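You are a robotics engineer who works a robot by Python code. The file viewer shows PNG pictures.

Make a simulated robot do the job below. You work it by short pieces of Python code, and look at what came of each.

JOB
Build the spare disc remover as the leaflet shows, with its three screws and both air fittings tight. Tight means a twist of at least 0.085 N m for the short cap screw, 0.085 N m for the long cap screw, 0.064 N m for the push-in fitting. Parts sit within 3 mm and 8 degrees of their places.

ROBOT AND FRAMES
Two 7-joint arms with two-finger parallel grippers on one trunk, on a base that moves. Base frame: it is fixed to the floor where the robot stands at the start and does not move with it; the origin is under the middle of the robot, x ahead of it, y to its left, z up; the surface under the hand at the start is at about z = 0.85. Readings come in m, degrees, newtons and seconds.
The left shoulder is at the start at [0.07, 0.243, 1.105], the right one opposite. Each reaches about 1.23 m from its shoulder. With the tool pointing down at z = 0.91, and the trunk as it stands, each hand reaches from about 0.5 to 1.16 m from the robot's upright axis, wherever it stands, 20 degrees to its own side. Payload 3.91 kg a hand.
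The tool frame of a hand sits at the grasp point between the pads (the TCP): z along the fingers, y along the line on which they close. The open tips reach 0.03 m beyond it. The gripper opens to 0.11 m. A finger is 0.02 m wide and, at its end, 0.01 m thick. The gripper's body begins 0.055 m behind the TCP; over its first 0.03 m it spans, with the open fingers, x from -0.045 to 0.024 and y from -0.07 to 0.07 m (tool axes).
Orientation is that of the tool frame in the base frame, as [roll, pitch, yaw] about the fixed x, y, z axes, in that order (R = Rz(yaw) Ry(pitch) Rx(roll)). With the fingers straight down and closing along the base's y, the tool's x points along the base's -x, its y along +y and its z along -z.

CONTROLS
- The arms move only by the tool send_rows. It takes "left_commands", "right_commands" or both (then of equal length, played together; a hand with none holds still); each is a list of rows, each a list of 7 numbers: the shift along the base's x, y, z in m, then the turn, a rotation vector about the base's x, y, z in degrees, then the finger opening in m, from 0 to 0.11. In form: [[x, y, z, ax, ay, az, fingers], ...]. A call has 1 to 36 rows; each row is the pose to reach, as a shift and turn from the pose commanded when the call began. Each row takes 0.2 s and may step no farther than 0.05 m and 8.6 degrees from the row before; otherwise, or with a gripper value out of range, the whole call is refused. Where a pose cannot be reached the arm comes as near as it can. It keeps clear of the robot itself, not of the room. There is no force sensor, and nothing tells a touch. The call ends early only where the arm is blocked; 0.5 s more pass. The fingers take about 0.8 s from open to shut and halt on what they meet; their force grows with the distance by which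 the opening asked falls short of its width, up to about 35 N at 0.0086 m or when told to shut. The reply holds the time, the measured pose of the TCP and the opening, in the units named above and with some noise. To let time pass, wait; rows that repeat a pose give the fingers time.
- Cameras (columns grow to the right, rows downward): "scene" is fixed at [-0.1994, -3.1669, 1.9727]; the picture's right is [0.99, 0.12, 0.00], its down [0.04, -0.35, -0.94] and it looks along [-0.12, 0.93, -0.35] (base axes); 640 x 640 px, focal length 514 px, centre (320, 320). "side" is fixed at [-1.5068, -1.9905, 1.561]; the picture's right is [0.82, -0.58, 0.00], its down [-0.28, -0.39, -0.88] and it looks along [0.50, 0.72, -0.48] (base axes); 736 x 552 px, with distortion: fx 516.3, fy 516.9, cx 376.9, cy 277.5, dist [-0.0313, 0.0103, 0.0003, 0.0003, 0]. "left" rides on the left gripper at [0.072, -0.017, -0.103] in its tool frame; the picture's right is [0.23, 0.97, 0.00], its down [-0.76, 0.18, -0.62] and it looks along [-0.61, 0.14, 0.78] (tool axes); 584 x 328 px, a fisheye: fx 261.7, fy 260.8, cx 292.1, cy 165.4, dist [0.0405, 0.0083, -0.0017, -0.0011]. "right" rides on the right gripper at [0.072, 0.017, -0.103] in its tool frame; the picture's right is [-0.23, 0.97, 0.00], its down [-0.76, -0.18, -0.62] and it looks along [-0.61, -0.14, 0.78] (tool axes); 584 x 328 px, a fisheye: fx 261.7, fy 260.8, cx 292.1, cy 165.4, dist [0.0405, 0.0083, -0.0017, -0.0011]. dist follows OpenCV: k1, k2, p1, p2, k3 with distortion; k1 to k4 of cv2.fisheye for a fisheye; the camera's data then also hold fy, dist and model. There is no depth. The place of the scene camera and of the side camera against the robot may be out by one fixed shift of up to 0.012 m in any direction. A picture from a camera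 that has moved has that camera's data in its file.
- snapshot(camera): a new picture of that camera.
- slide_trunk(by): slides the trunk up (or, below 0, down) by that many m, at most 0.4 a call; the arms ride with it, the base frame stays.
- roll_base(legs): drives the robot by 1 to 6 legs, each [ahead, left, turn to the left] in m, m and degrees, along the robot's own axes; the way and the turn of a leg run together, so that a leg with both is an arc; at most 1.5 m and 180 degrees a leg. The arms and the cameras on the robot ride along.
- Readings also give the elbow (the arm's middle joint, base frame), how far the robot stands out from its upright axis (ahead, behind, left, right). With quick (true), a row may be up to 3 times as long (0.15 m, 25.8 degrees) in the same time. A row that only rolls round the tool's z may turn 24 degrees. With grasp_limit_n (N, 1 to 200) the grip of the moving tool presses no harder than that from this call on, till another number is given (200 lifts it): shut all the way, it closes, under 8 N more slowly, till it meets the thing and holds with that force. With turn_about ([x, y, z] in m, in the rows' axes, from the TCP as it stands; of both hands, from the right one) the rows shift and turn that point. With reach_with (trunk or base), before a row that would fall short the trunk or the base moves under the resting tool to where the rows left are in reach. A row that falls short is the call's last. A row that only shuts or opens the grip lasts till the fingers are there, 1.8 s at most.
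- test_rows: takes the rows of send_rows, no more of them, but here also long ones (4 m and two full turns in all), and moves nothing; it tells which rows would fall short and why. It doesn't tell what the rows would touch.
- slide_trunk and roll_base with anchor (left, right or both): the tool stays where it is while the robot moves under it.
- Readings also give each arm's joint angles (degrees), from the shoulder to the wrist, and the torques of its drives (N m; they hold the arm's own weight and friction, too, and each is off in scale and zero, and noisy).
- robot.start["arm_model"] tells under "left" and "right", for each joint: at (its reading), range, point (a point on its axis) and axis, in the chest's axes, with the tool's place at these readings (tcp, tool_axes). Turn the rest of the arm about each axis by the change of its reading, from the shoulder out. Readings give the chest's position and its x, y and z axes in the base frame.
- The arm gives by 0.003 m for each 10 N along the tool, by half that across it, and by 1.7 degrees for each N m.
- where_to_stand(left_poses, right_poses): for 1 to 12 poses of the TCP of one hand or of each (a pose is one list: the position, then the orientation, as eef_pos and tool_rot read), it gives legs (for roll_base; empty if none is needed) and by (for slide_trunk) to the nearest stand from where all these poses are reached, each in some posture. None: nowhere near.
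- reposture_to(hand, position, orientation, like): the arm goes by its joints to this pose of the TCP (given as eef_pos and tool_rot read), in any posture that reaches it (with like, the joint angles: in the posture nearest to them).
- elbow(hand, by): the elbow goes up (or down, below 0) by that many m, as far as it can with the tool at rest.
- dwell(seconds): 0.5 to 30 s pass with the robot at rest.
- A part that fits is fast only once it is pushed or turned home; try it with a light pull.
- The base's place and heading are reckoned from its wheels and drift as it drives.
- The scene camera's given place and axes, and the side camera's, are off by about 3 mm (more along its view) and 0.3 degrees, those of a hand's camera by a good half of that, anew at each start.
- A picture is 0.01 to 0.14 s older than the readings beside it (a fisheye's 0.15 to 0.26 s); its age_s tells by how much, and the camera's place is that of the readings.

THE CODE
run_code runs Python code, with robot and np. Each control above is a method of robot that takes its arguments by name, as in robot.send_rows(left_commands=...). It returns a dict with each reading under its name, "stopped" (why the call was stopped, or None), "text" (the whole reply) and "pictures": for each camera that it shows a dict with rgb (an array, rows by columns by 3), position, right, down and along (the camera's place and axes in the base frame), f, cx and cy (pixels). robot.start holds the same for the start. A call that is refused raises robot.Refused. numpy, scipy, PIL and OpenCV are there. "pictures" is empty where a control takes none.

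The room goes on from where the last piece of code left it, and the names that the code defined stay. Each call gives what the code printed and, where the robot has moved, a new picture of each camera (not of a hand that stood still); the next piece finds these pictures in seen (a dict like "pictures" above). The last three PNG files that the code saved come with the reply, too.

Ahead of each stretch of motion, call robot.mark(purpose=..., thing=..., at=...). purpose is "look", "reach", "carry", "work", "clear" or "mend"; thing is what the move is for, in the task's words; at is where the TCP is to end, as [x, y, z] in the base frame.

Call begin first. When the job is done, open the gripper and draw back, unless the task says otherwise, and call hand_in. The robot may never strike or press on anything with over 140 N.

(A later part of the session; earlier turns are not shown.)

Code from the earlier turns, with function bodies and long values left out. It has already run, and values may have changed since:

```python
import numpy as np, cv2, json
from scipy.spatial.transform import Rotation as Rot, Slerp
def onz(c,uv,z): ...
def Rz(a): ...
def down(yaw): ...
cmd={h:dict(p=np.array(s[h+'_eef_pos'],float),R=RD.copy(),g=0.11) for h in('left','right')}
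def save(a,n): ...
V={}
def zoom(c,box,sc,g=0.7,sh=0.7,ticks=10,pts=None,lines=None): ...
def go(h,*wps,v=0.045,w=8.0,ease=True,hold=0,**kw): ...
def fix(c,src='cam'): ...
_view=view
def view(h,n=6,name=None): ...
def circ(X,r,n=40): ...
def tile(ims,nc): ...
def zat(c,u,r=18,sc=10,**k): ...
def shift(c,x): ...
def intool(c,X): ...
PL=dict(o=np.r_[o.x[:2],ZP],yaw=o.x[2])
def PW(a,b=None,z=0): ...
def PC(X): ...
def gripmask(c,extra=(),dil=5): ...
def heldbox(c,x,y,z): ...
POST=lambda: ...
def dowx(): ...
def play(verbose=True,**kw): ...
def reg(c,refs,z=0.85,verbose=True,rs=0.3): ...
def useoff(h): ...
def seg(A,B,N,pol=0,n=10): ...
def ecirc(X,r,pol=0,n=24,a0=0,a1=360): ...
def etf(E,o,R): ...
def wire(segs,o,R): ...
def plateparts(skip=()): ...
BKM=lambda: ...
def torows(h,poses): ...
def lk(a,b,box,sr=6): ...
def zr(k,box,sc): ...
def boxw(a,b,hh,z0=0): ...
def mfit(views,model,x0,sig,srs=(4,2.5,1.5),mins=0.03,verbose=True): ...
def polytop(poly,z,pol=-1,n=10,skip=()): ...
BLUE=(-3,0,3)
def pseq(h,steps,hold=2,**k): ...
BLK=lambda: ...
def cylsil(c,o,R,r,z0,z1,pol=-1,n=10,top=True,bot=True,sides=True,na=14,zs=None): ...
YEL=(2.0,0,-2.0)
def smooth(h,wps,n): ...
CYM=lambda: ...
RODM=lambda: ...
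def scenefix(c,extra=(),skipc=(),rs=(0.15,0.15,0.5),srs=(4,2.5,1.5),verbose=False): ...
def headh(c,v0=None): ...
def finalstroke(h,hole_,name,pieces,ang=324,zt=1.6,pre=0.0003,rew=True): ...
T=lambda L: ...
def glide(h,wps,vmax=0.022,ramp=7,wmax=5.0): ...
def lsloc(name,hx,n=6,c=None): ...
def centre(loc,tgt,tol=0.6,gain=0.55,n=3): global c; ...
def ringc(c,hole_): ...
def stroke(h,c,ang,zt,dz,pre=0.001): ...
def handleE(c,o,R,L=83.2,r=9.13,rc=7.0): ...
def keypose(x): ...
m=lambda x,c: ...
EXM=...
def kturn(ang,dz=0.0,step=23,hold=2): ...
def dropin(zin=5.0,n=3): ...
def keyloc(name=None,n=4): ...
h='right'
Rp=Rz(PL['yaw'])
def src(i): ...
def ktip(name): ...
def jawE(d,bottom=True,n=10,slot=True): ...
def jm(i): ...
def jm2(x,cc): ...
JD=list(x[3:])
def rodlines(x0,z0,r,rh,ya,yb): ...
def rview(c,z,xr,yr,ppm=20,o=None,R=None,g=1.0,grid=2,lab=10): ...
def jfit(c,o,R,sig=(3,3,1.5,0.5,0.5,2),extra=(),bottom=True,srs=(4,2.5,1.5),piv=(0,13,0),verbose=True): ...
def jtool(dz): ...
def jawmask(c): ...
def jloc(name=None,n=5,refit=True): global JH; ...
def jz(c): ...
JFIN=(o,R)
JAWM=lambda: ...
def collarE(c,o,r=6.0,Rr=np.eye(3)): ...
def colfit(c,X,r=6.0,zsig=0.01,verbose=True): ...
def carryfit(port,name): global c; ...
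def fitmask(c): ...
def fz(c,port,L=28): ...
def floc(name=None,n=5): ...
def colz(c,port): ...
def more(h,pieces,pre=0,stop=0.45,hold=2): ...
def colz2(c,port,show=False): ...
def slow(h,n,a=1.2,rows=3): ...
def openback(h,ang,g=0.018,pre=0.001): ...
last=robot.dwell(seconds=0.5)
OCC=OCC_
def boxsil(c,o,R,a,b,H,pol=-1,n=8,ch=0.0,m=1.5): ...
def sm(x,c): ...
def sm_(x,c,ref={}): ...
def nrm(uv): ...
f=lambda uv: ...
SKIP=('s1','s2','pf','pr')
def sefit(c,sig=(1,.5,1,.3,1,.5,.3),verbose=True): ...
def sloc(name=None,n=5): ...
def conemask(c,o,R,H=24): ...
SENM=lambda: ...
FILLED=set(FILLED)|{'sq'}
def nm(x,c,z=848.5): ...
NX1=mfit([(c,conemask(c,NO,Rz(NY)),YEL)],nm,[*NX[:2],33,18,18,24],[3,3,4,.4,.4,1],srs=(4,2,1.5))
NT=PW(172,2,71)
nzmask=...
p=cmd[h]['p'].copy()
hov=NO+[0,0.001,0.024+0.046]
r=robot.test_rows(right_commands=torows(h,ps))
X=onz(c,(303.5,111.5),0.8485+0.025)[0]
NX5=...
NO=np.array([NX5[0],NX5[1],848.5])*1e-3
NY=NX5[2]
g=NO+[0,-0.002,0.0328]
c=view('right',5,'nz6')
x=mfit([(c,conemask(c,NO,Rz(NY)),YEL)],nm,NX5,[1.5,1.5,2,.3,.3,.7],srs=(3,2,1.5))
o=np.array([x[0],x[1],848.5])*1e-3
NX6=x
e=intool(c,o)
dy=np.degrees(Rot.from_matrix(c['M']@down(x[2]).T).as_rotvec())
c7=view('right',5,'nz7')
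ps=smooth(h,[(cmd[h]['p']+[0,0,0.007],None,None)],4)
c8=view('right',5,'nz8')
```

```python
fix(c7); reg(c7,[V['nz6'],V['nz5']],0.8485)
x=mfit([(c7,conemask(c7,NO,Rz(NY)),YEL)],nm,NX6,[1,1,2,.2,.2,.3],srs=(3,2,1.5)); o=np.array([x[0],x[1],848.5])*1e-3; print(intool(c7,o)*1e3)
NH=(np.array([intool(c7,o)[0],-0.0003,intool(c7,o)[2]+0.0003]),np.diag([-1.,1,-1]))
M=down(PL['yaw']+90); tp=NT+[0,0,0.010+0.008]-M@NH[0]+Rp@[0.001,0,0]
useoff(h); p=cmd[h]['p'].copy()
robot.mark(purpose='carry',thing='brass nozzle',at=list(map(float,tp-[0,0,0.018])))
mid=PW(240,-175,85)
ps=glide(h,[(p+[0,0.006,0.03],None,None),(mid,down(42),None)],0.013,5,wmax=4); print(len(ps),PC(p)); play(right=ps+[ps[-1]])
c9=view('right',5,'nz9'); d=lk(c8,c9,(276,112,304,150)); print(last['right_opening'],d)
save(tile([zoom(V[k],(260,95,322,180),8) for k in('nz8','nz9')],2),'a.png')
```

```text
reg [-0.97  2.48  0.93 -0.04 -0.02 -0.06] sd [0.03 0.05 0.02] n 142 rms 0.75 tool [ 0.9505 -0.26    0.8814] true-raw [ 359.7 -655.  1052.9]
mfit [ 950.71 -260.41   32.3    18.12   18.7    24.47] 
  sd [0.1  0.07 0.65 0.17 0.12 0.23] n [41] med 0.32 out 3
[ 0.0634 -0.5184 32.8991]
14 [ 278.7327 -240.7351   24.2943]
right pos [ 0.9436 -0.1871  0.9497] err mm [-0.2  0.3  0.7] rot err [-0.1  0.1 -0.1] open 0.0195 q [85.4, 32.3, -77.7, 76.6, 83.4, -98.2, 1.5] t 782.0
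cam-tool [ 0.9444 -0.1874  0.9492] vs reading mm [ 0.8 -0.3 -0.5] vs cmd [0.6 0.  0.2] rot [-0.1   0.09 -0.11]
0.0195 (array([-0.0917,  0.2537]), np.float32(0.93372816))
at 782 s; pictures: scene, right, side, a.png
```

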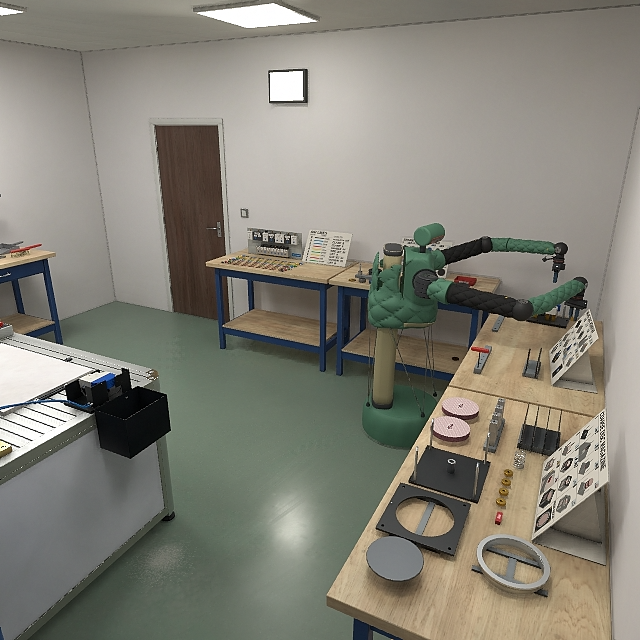

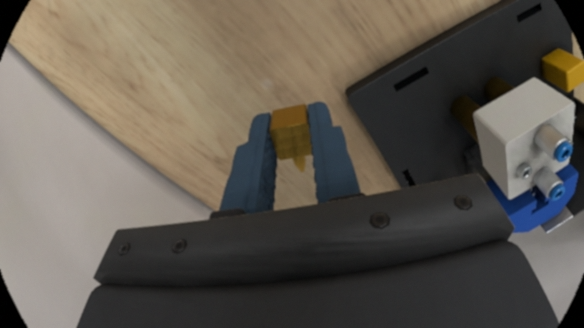

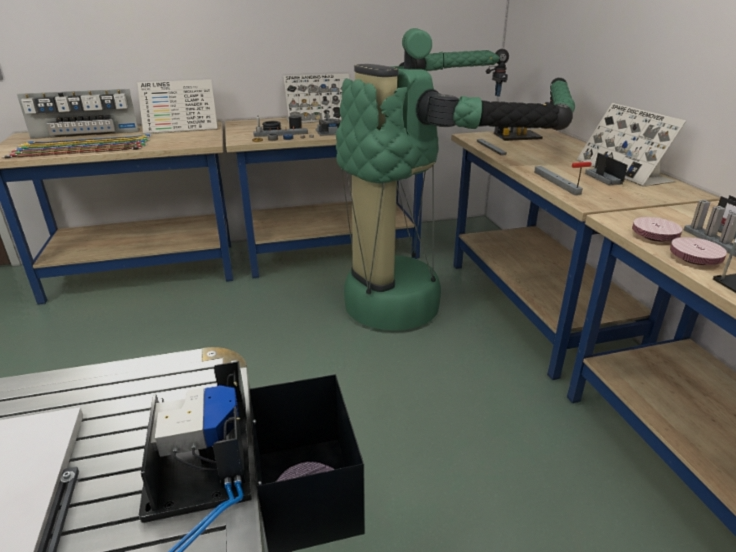

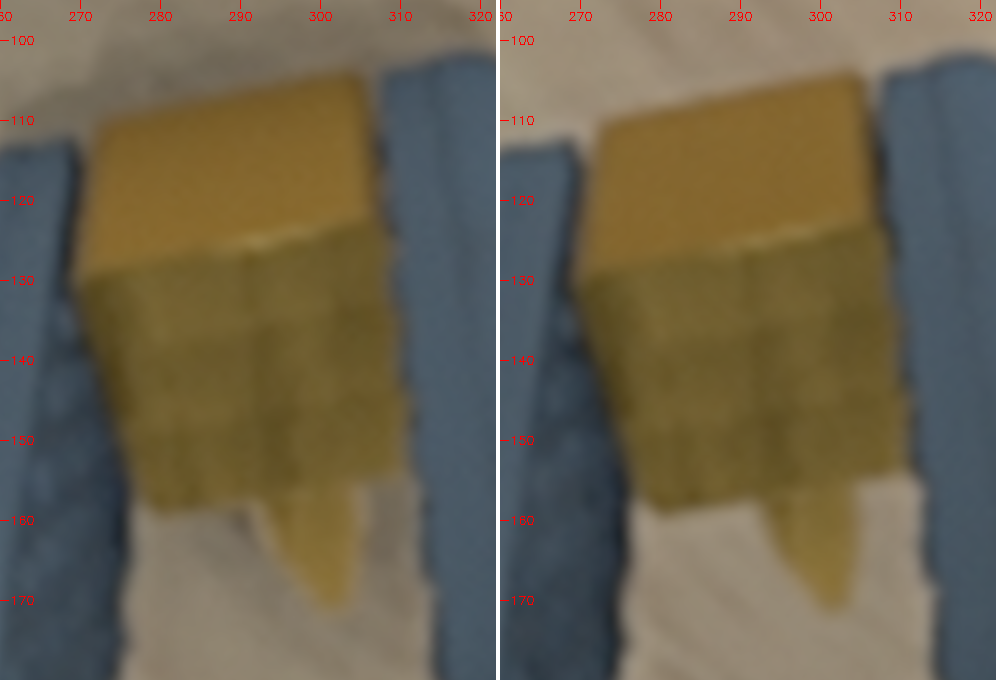

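```python
ps=glide(h,[(PW(205,-80,125),down(55),None),(tp+Rp@[0.004,-0.02,0.012],M,None),(tp+[0,0,0.004],None,None),(tp,None,None)],0.014,5,wmax=4); print(len(ps),[np.round(PC(q[0]+q[1]@NH[0])).tolist() for q in ps[6::2]])
play(right=ps+[ps[-1]]*2)
c=fix(_view(h,10,'nz10')); print(lk(c8,c,(276,112,304,150)),last['right_opening'])
# jaw pose from well-fitted views
Ej=polytop([(JD[1],0),(JD[1],JD[7]),(JD[8],JD[2]),(JD[9],JD[2]),(-JD[1],JD[10]),(-JD[1],0)],0,-1,12,skip=(5,))
Ej2=np.vstack([seg((-JD[1],0,0),(-6,0,0),(0,-1,0),-1,10),seg((6,0,0),(JD[1],0,0),(0,-1,0),-1,10)])
def jawsil(c,o,R):
    q=(c['position']-o)@R; E=np.vstack([Ej,Ej2]); back=((q-E[:,:3])*E[:,3:6]).sum(1)<-0.004; return etf(E[back],o,R)
ks=['fa6','fa10','fa14','fa5','fb6','fa11','fb9']
def mj(x,cc): return etf(cc['Ej'],PW(x[0],x[1],x[2]),Rp@Rz(x[3]))
for k in ks:
    cc=V[k]; E=np.vstack([Ej,Ej2]); q=(cc['position']-JFIN[0])@Rp; cc['Ej']=E[((q-E[:,:3])*E[:,3:6]).sum(1)<-0.004]
xj=mfit([(V[k],None,BLUE) for k in ks],mj,[108.4,-35.4,88.8,0.3],[1,1,1,1],srs=(3,2,1.5)); JF2=(PW(*xj[:3]),Rp@Rz(xj[3]))
o,R=c['p']+c['M']@NH[0],c['M']@NH[1]; print('raw',PC(o))
save(tile([zoom(V[k],(260,50,325,175),8,lines=[[circ(NT+[0,0,.01],.004)],[circ(NT,.007),circ(PW(172,2,0),.007)]]) for k in('nz4','nz10')],2),'a.png')
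```

```text
20 [[221.0, -122.0, 74.0], [212.0, -98.0, 84.0], [202.0, -74.0, 92.0], [191.0, -50.0, 96.0], [181.0, -25.0, 99.0], [175.0, -5.0, 94.0], [173.0, 2.0, 89.0]]
right pos [0.9569 0.0013 0.9863] err mm [-0.1 -0.3  0.1] rot err [-0.   0.1 -0. ] open 0.0195 q [89.2, 15.9, -79.2, 66.8, 84.6, -99.1, -14.7] t 786.5
(array([0.7625, 8.5212]), np.float32(0.4201584)) 0.0195
mfit [108.38 -34.9   88.7    0.15] 
  sd [0.03 0.03 0.05 0.06] n [60, 61, 56, 56, 30, 0, 30] med 0.21 out 48
raw [172.0218   2.6003  88.9071]
at 787 s; pictures: scene, right, side, a.png
```

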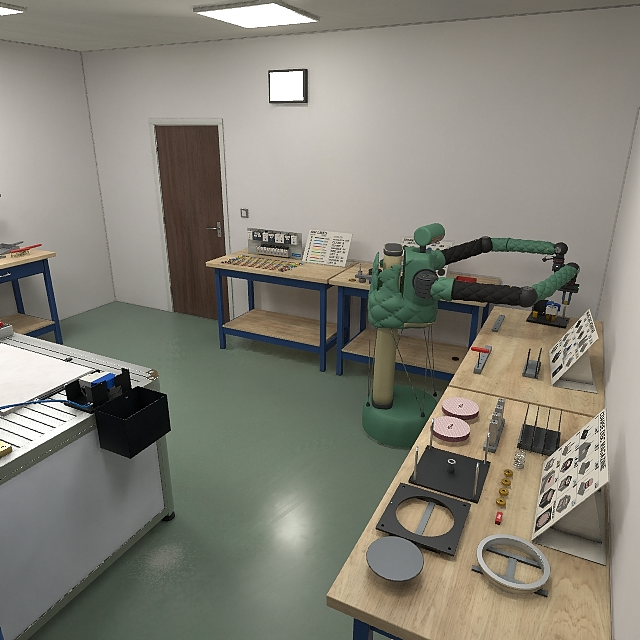

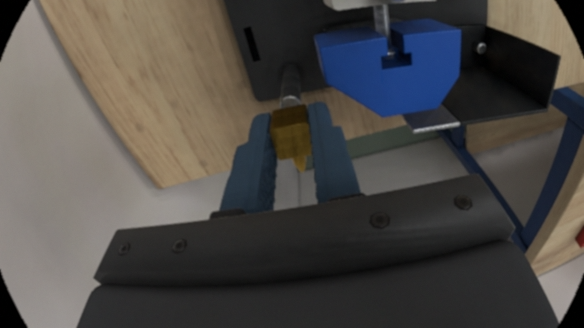

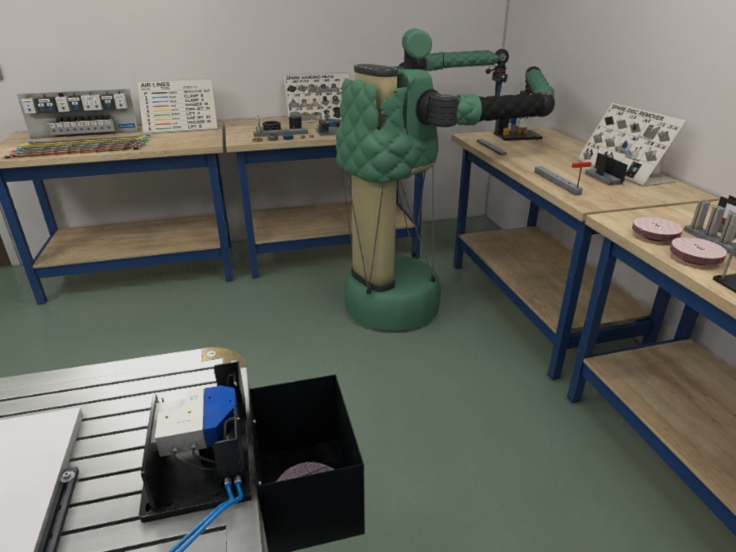

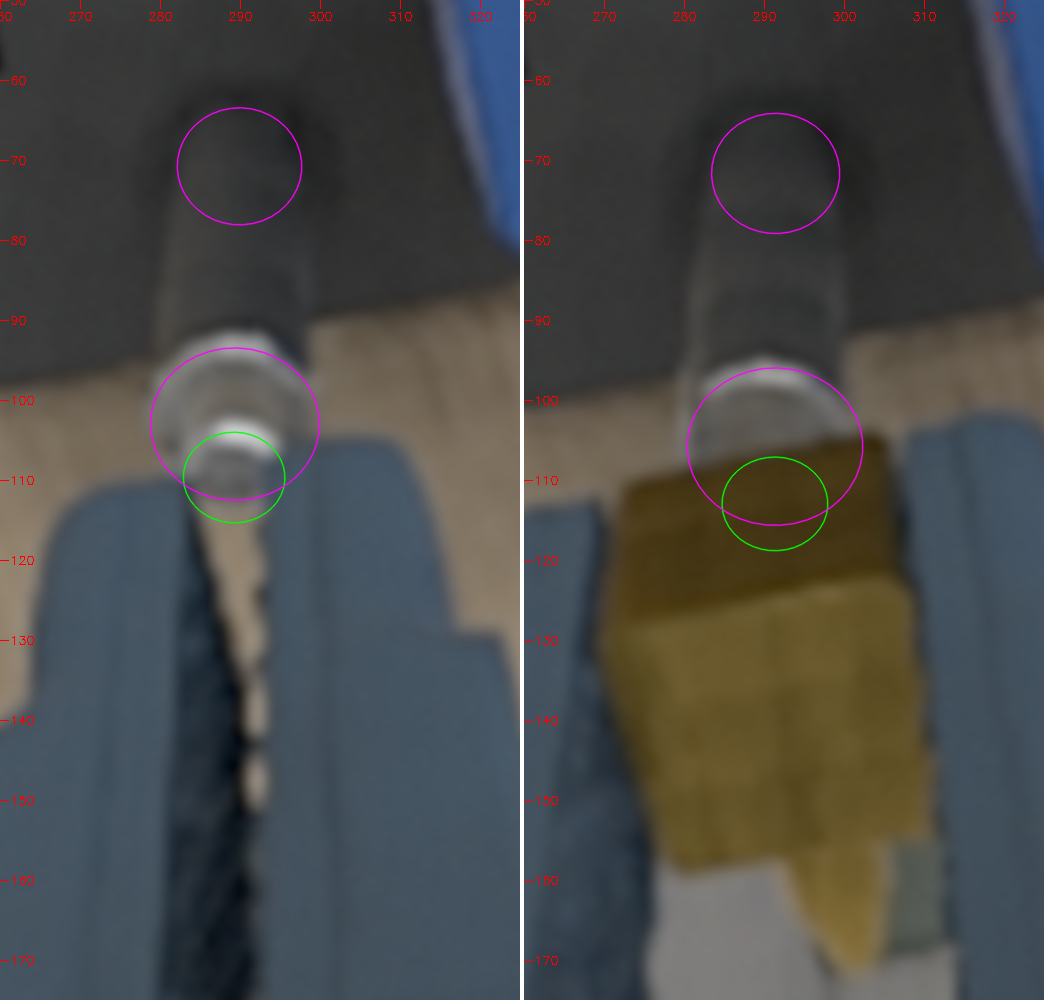

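```python
def postloc(name=None,n=6,c=None):
    c=fix(_view(h,n,name)) if c is None else fix(c)
    D=plateparts(set(FILLED)|{'L'}-{'L'}); Ep=np.vstack([np.c_[v,np.cross(v[:,3:6],[0,0,1.])] if v.shape[1]==7 else v for v in D.values()])
    mp=gripmask(c,BKM()+[POST(),BLK(),CYM(),RODM()]+dowx()+OCC+nzmask(c)); mq=gripmask(c,nzmask(c),dil=1)
    Ejw=jawsil(c,*JF2); cs=[dict(c) for i in range(4)]
    def m(x,cc):
        Q=Rot.from_rotvec(np.radians(x[3:6])).as_matrix(); i=[k is cc for k in cs].index(True)
        if i==0: E=Ep
        elif i==1: E=Ejw
        else:
            o=PW(172+x[6],2.2+x[7],0); q=c['position']-o; a=np.degrees(np.arctan2(q[1],q[0]))
            E=etf(ecirc((0,0,71-0.6),x[8],1,14,a-50,a+50)*[1,1,1,1,1,1,-1,1,1,1],o,np.eye(3)) if i==2 else cylsil(c,o,np.eye(3),x[8],30,69,pol=0,n=10,top=False,bot=False)
        E=E.copy(); E[:,:3]=(E[:,:3]-c['position']-x[:3]*1e-3)@Q+c['position']; return E
    x=mfit([(cs[0],mp,None),(cs[1],gripmask(c),BLUE),(cs[2],mq,None),(cs[3],mq,None)],m,[0,0,0,0,0,0,0,0,7.0],[2,2,1,.15,.15,.4,.7,.7,.1],srs=(3,2,1.5),mins=0.02)
    pts=np.vstack([m(x,k)[:,:3] for k in cs]); img=zoom(c,(240,20,470,130),5,pts=pts)
    shift(c,x[:6]); t=PC(c['p']+c['M']@NH[0])-[x[6],x[7],0]; print('  nozzle base',np.round(t,2),'tq1',last['right_joint torques'][0]); c['img']=img
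    return c,t
c4,t4=postloc(c=V['nz4']); c,t=postloc(c=V['nz10']); save(tile([c4['img'],c['img']],1),'a.png')
save(tile([zoom(V[k],(265,80,315,125),12,lines=[[circ(PW(172,2.2,81),.004)],[circ(PW(172,2.2,71),.007)]]) for k in('nz4','nz10')],2),'b.png')
```

```text
mfit [-1.    2.01 -2.22 -0.08  0.01  0.1   0.2  -0.46  6.95] 
  sd [0.27 0.41 0.13 0.11 0.07 0.1  0.12 0.17 0.07] n [46, 48, 14, 16] med 0.11 out 5
  nozzle base [170.37   2.97  95.77] tq1 63.9
mfit [-0.02  0.89 -0.93 -0.06  0.04  0.16  0.11 -0.27  7.08] 
  sd [0.25 0.38 0.12 0.11 0.06 0.09 0.11 0.15 0.07] n [45, 48, 12, 17] med 0.1 out 0
  nozzle base [171.3    3.55  87.89] tq1 63.9
at 787 s; pictures: a.png, b.png
```

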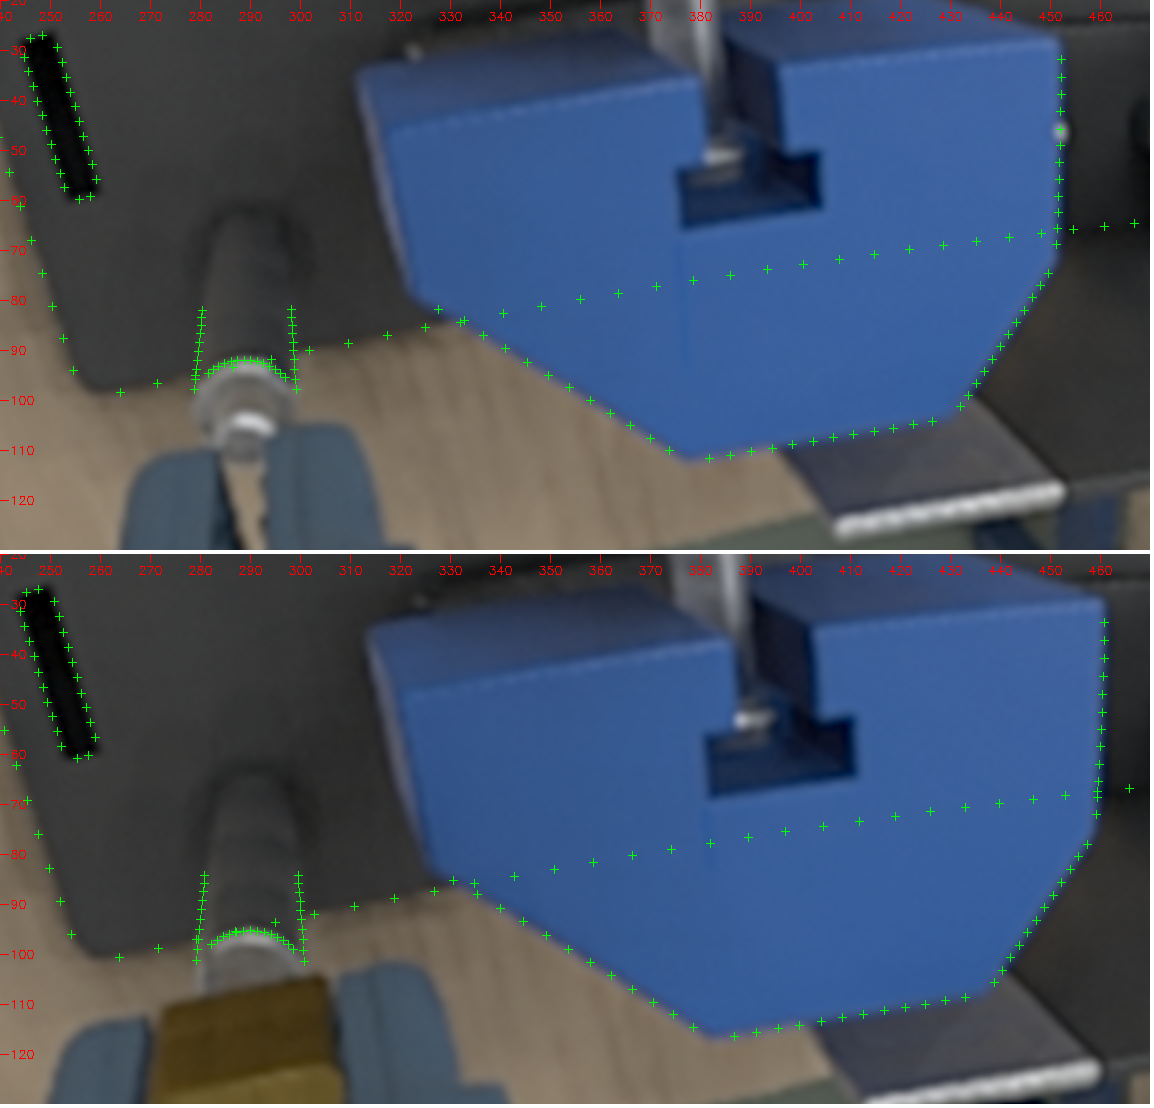

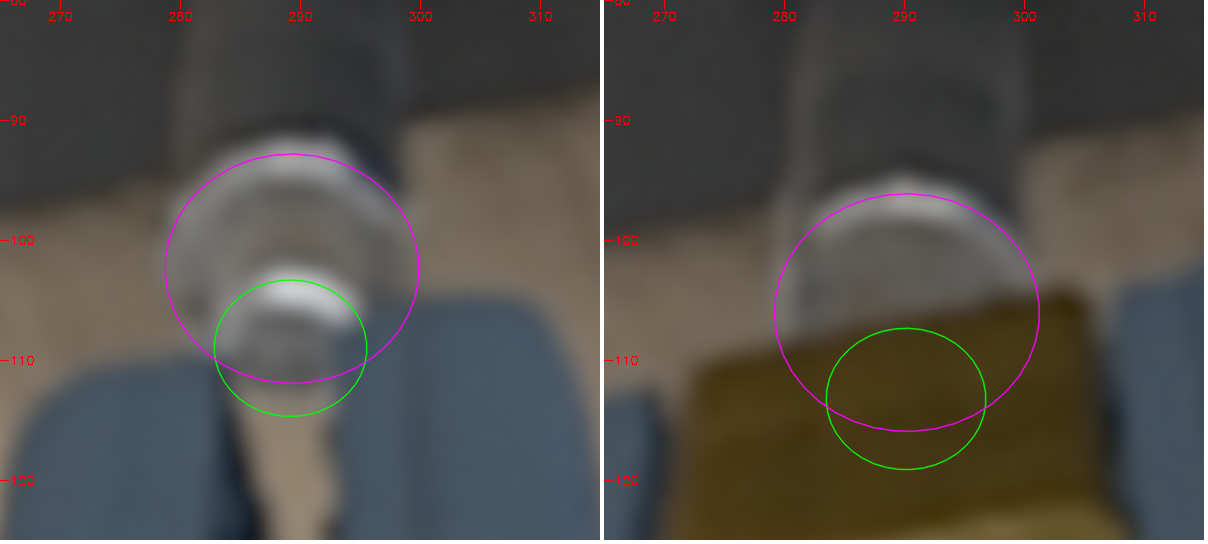

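```python
tg=np.array([172,2.2])
pseq(h,[(((tg[0]-t[0])*.6,(tg[1]-t[1])*.6,83-t[2]),2)],verbose=False)
t,ok=centre(postloc,tg,0.5,0.55,2); print(ok)
if np.hypot(*(tg-t[:2]))<0.8:
    pseq(h,[(((tg[0]-t[0])*.4,(tg[1]-t[1])*.4,76.5-t[2]),1.6)],verbose=False); c,t=postloc('nz11')
save(c['img'],'a.png'); save(tile([zoom(k,(260,85,322,180),8) for k in(V['nz10'],c)],2),'b.png')
```

```text
mfit [-0.66  1.48  0.29 -0.04  0.03  0.24 -0.   -0.33  7.13] 
  sd [0.25 0.38 0.12 0.11 0.06 0.09 0.11 0.16 0.07] n [44, 48, 8, 14] med 0.1 out 1
  nozzle base [172.36   3.33  83.44] tq1 62.94
mfit [-1.28  1.11 -1.54 -0.04  0.02  0.19 -0.05 -0.43  7.09] 
  sd [0.24 0.38 0.12 0.11 0.06 0.09 0.19 0.61 0.07] n [44, 48, 0, 11] med 0.1 out 1
  nozzle base [172.     2.69  82.42] tq1 63.4
True
mfit [-1.73  0.78 -0.55 -0.04 -0.06  0.22  0.04 -0.53  7.11] 
  sd [0.23 0.37 0.11 0.11 0.06 0.09 0.19 0.61 0.08] n [44, 48, 0, 10] med 0.1 out 0
  nozzle base [172.22   2.37  79.04] tq1 59.93
at 790 s; pictures: scene, right, side, a.png, b.png
```

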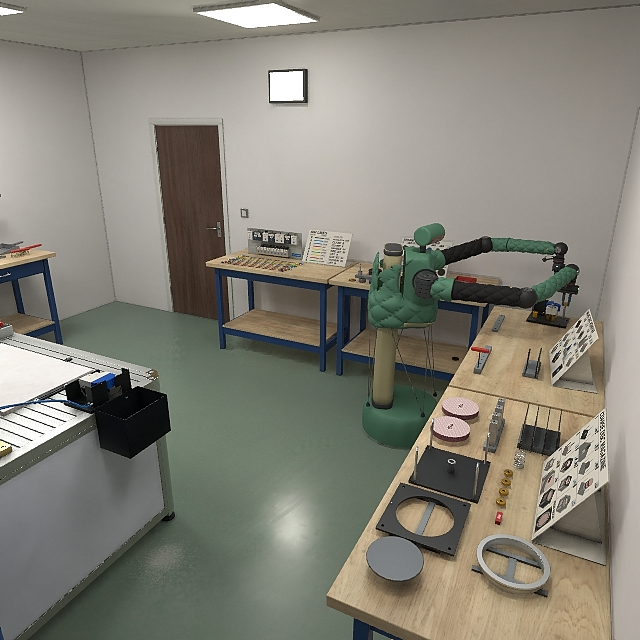

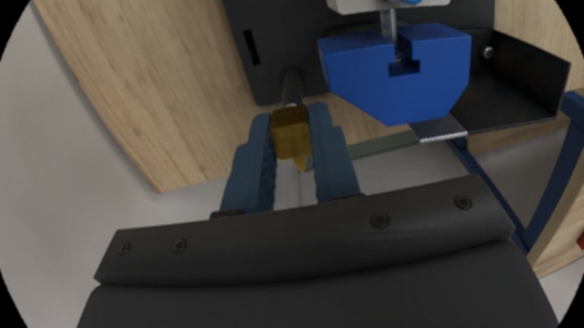

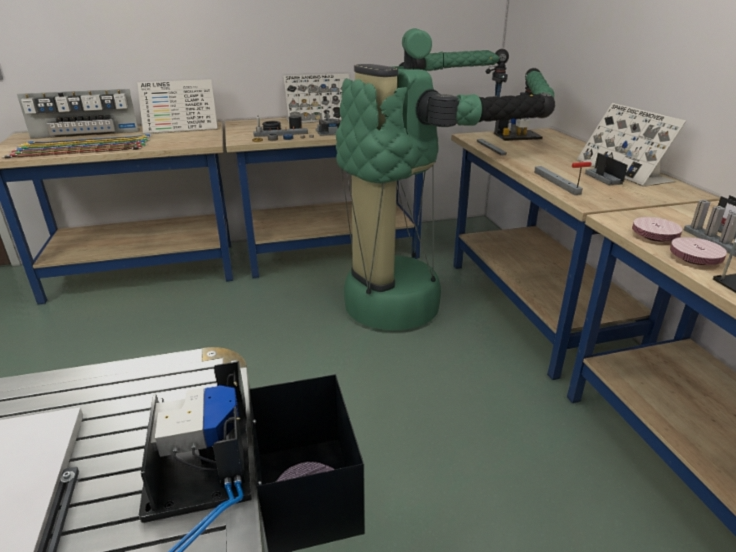

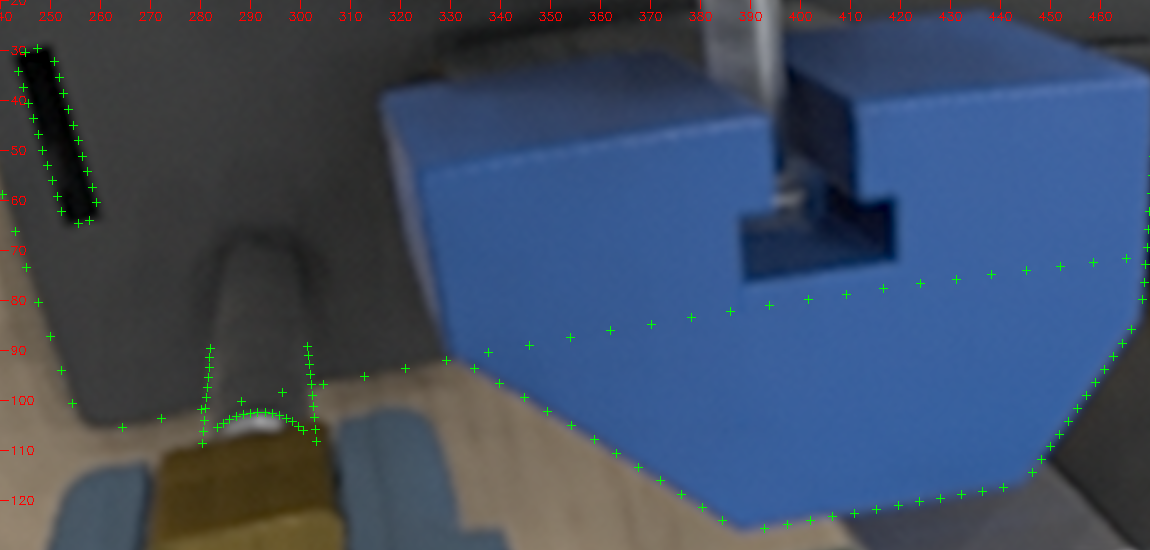

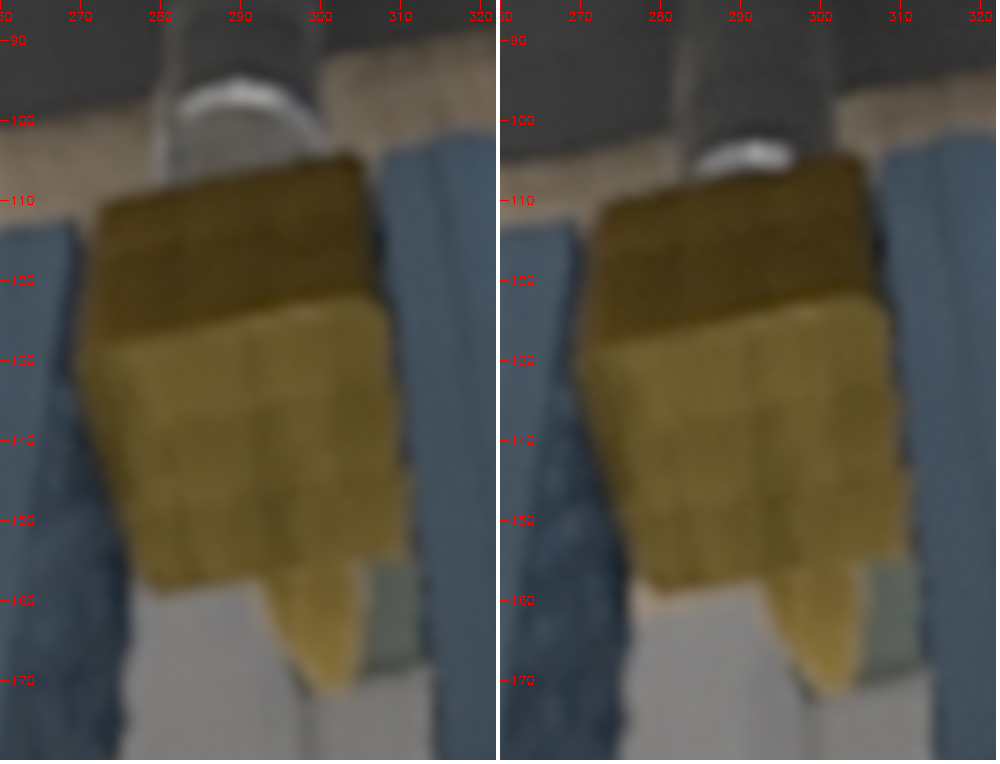

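```python
cl=fix(_view('left',16,'nz11L')); o,R=c['p']+c['M']@NH[0],c['M']@NH[1]
scenefix(cl,nzmask(c)+EXM+[heldbox(c,(-.012,.012),(-.03,.03),(-.06,.031))],SKIP,verbose=True)
ls=[wire(boxw(18.1,19,24.7),o,R),[circ(PW(172,1.8,71),.007),circ(PW(172,1.8,80.8),.004)]]
c0=V['fa8L']; scenefix(c0,EXM,SKIP,verbose=True)
save(tile([zat(cl,PW(172,2,80),20,14,lines=ls),zat(cl,PW(172,2,80),20,14),zat(c0,PW(172,2,80),20,14,lines=ls[1:])],3),'a.png')
save(tile([zr('l2',(190,45,290,85),12),zr('l3',(300,60,345,105),12)],1),'b.png')
```

```text
fit [-1.02 -1.05 -0.31  0.08  0.01 -0.06] sd [1.97 2.47 1.93] n [26, 31] med 0.29 out 1
fit [-0.19 -0.71  0.69  0.08 -0.   -0.1 ] sd [2.01 2.92 2.28] n [26, 24] med 0.34 out 1
at 790 s; pictures: a.png, b.png
```

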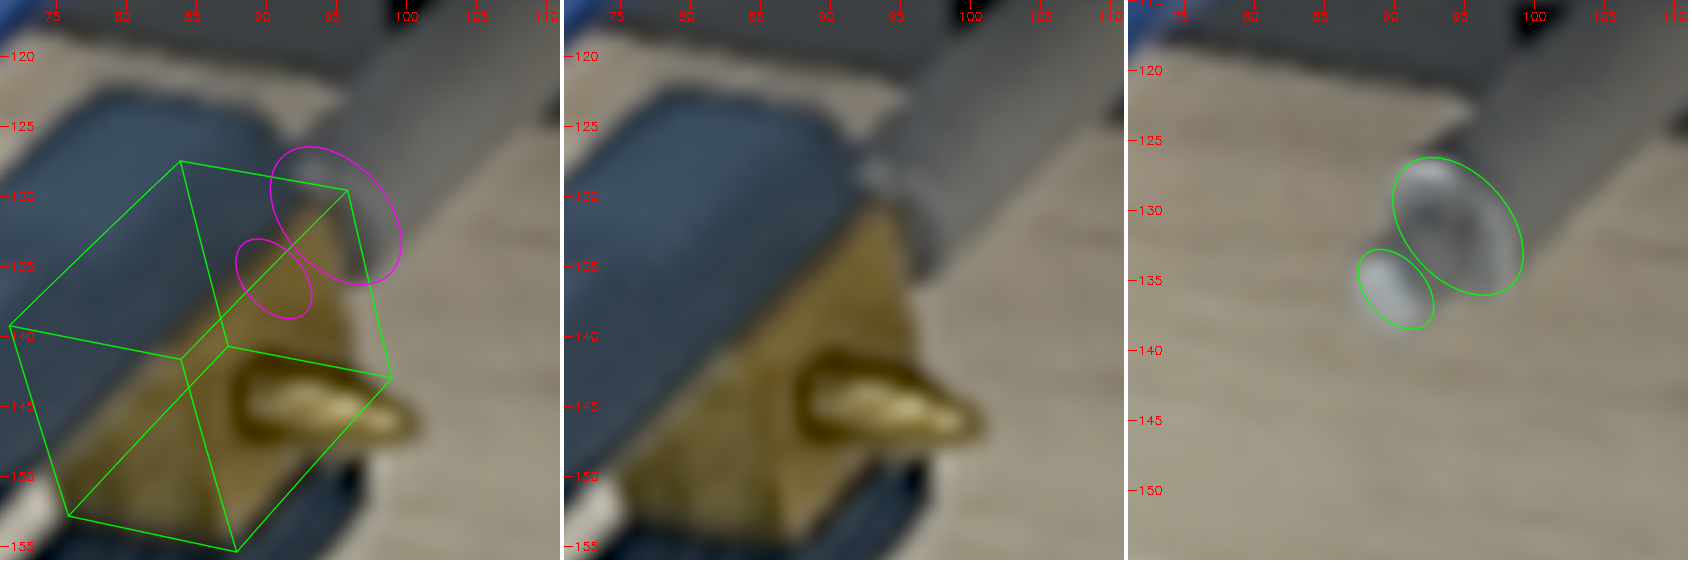

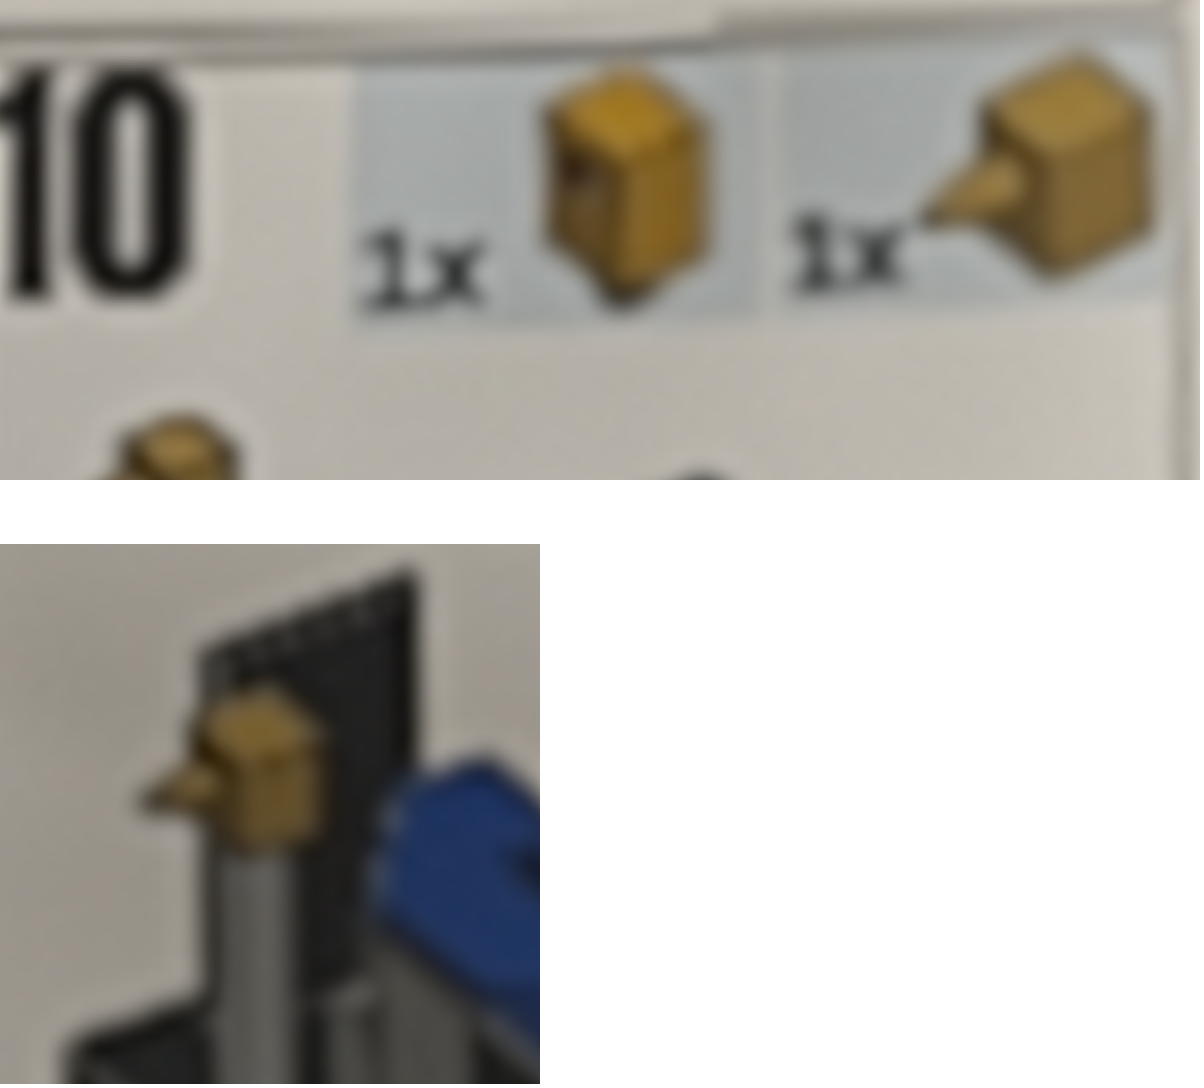

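```python
def nwire(x,z=848.5): return wire(boxw(x[3],x[4],x[5]),np.array([x[0],x[1],z])*1e-3,Rz(x[2]))
ims=[zoom(V[k],b,11,g=1.0,lines=[nwire(xx)]) for k,xx,b in(('nz5',NX5,(275,75,325,145)),('nz6',NX6,(260,98,315,178)))]
ims+=[zoom(V[k],b,11,g=1.0) for k,xx,b in(('nz5',NX5,(275,75,325,145)),('nz6',NX6,(260,98,315,178)))]
save(tile(ims[:2],2),'a.png'); save(tile(ims[2:],2),'b.png')
c9=V['nz9']; fix(c9); save(tile([zoom(cc,(262,98,317,178),11,lines=[wire(boxw(18.1,18.9,24.6),cc['p']+cc['M']@NH[0],cc['M']@NH[1])]) for cc in(c9,V['nz11'])],2),'c.png')
```

```text
at 790 s; pictures: a.png, b.png, c.png
```

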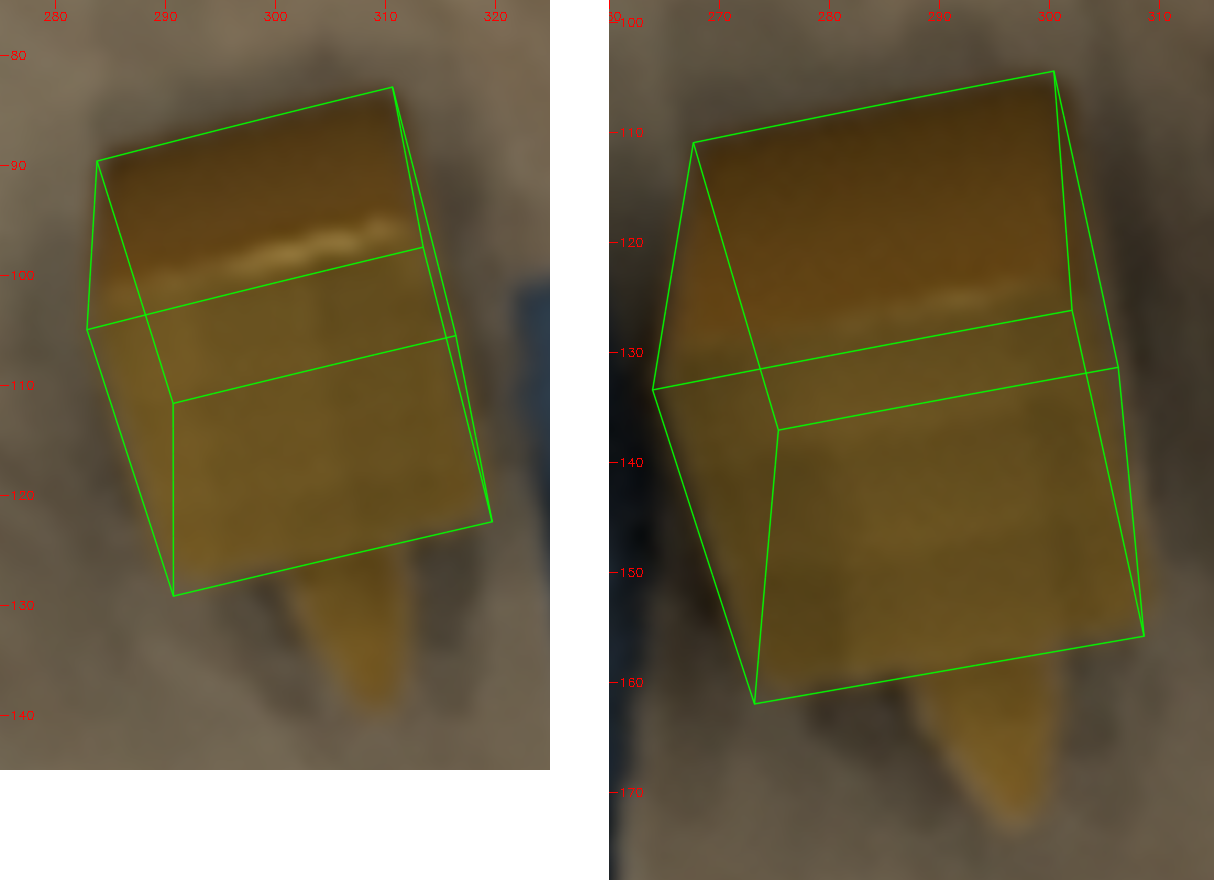

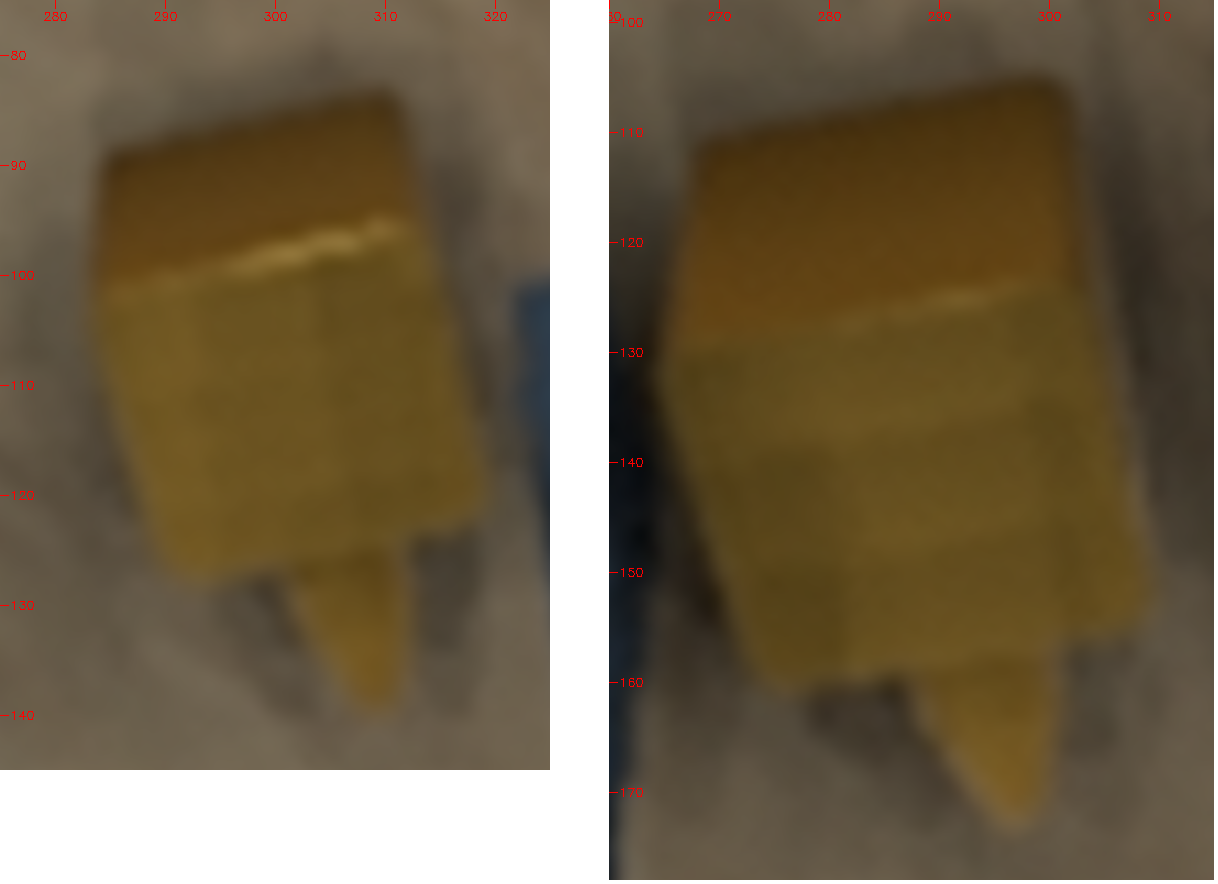

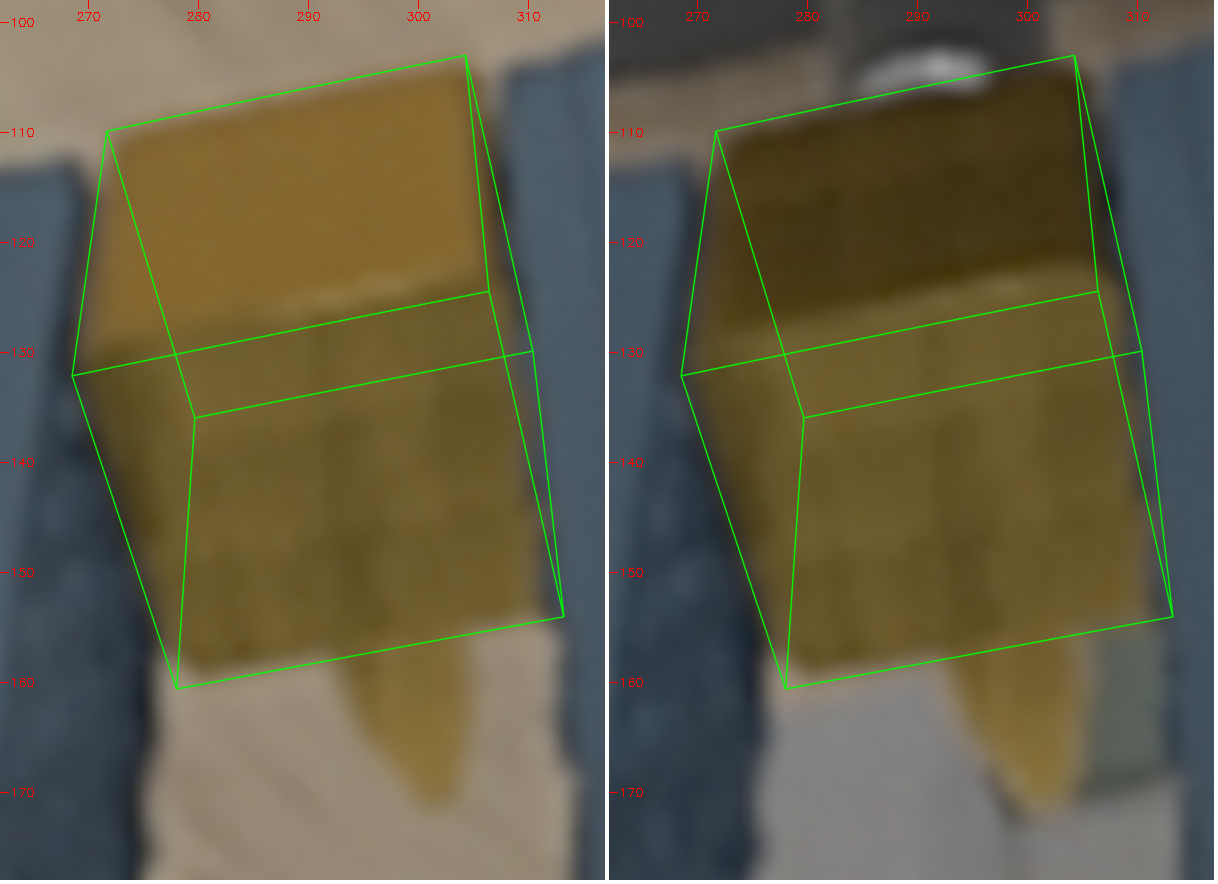

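```python
NH=(np.array([-0.0003,-0.0001,0.0319]),NH[1])
pseq(h,[((0,-0.8,0.3),0.5),((0,-0.8,-2),1.2)],verbose=False); c,t=postloc('nz12')
save(tile([zoom(k,(260,85,322,180),8) for k in(V['nz11'],c)],2),'b.png')
```

```text
mfit [-0.47  1.96 -1.22 -0.03  0.04  0.26 -0.04 -0.47  7.1 ] 
  sd [0.23 0.37 0.11 0.11 0.06 0.09 0.19 0.61 0.07] n [44, 48, 0, 10] med 0.1 out 0
  nozzle base [172.14   2.75  78.82] tq1 59.3
at 791 s; pictures: scene, side, b.png
```

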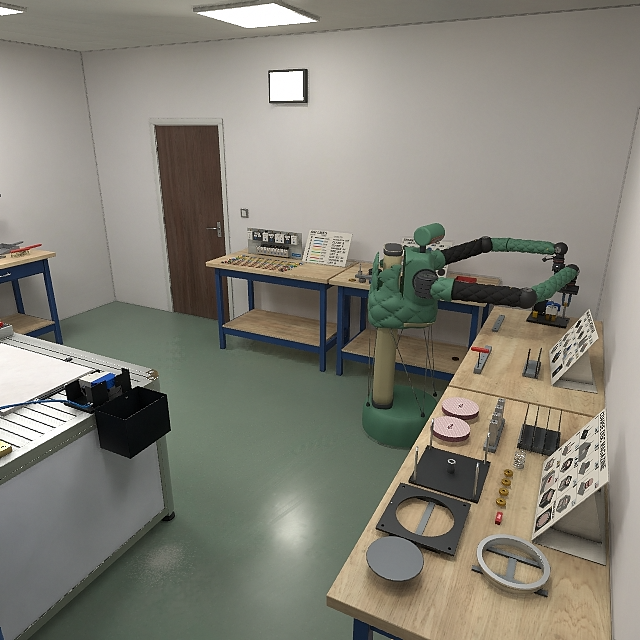

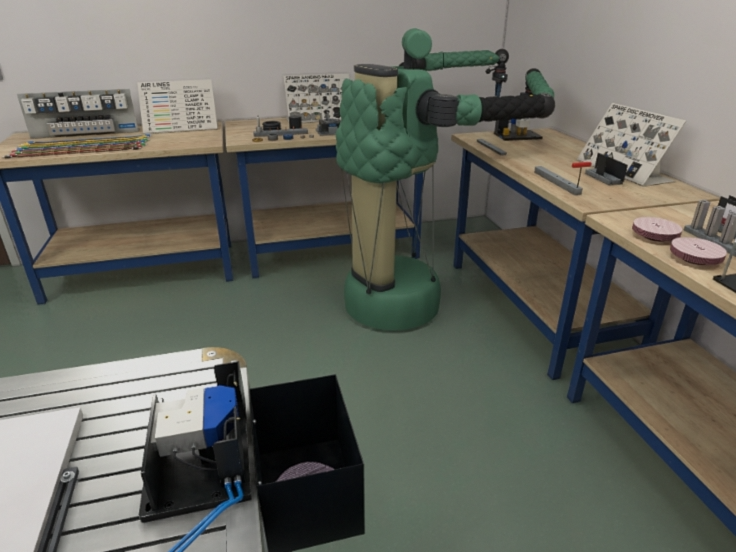

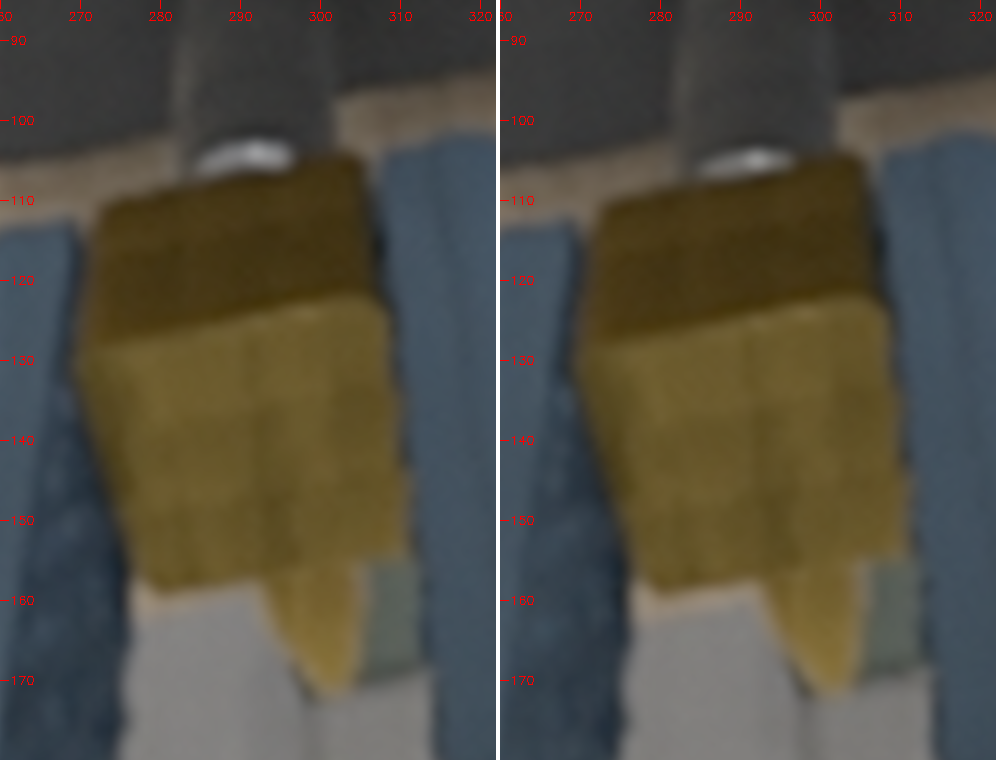

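```python
robot.mark(purpose='work',thing='brass nozzle (press home)',at=list(map(float,cmd[h]['p']-[0,0,0.0045])))
pseq(h,[((0,0.5,-6),1.5)],verbose=False); c,t=postloc('nz13')
if t[2]<76:
    pseq(h,[((0,0,-(t[2]-71)-2.0),1.5)],verbose=False); c,t=postloc('nz14')
save(tile([zoom(k,(260,85,322,180),8) for k in(V['nz12'],c)],2),'b.png')
```

```text
mfit [-1.32  1.23 -0.26  0.02 -0.04  0.1  -0.09 -0.34  7.07] 
  sd [0.23 0.37 0.11 0.12 0.06 0.09 0.2  0.62 0.08] n [41, 48, 0, 7] med 0.1 out 0
  nozzle base [172.22   2.73  74.77] tq1 53.43
mfit [-0.33  0.64  0.65 -0.01 -0.07  0.28 -0.04 -0.27  7.06] 
  sd [0.22 0.37 0.11 0.12 0.06 0.09 0.21 0.63 0.08] n [41, 48, 0, 5] med 0.1 out 0
  nozzle base [172.12   2.68  71.  ] tq1 49.77
at 794 s; pictures: scene, right, side, b.png
```

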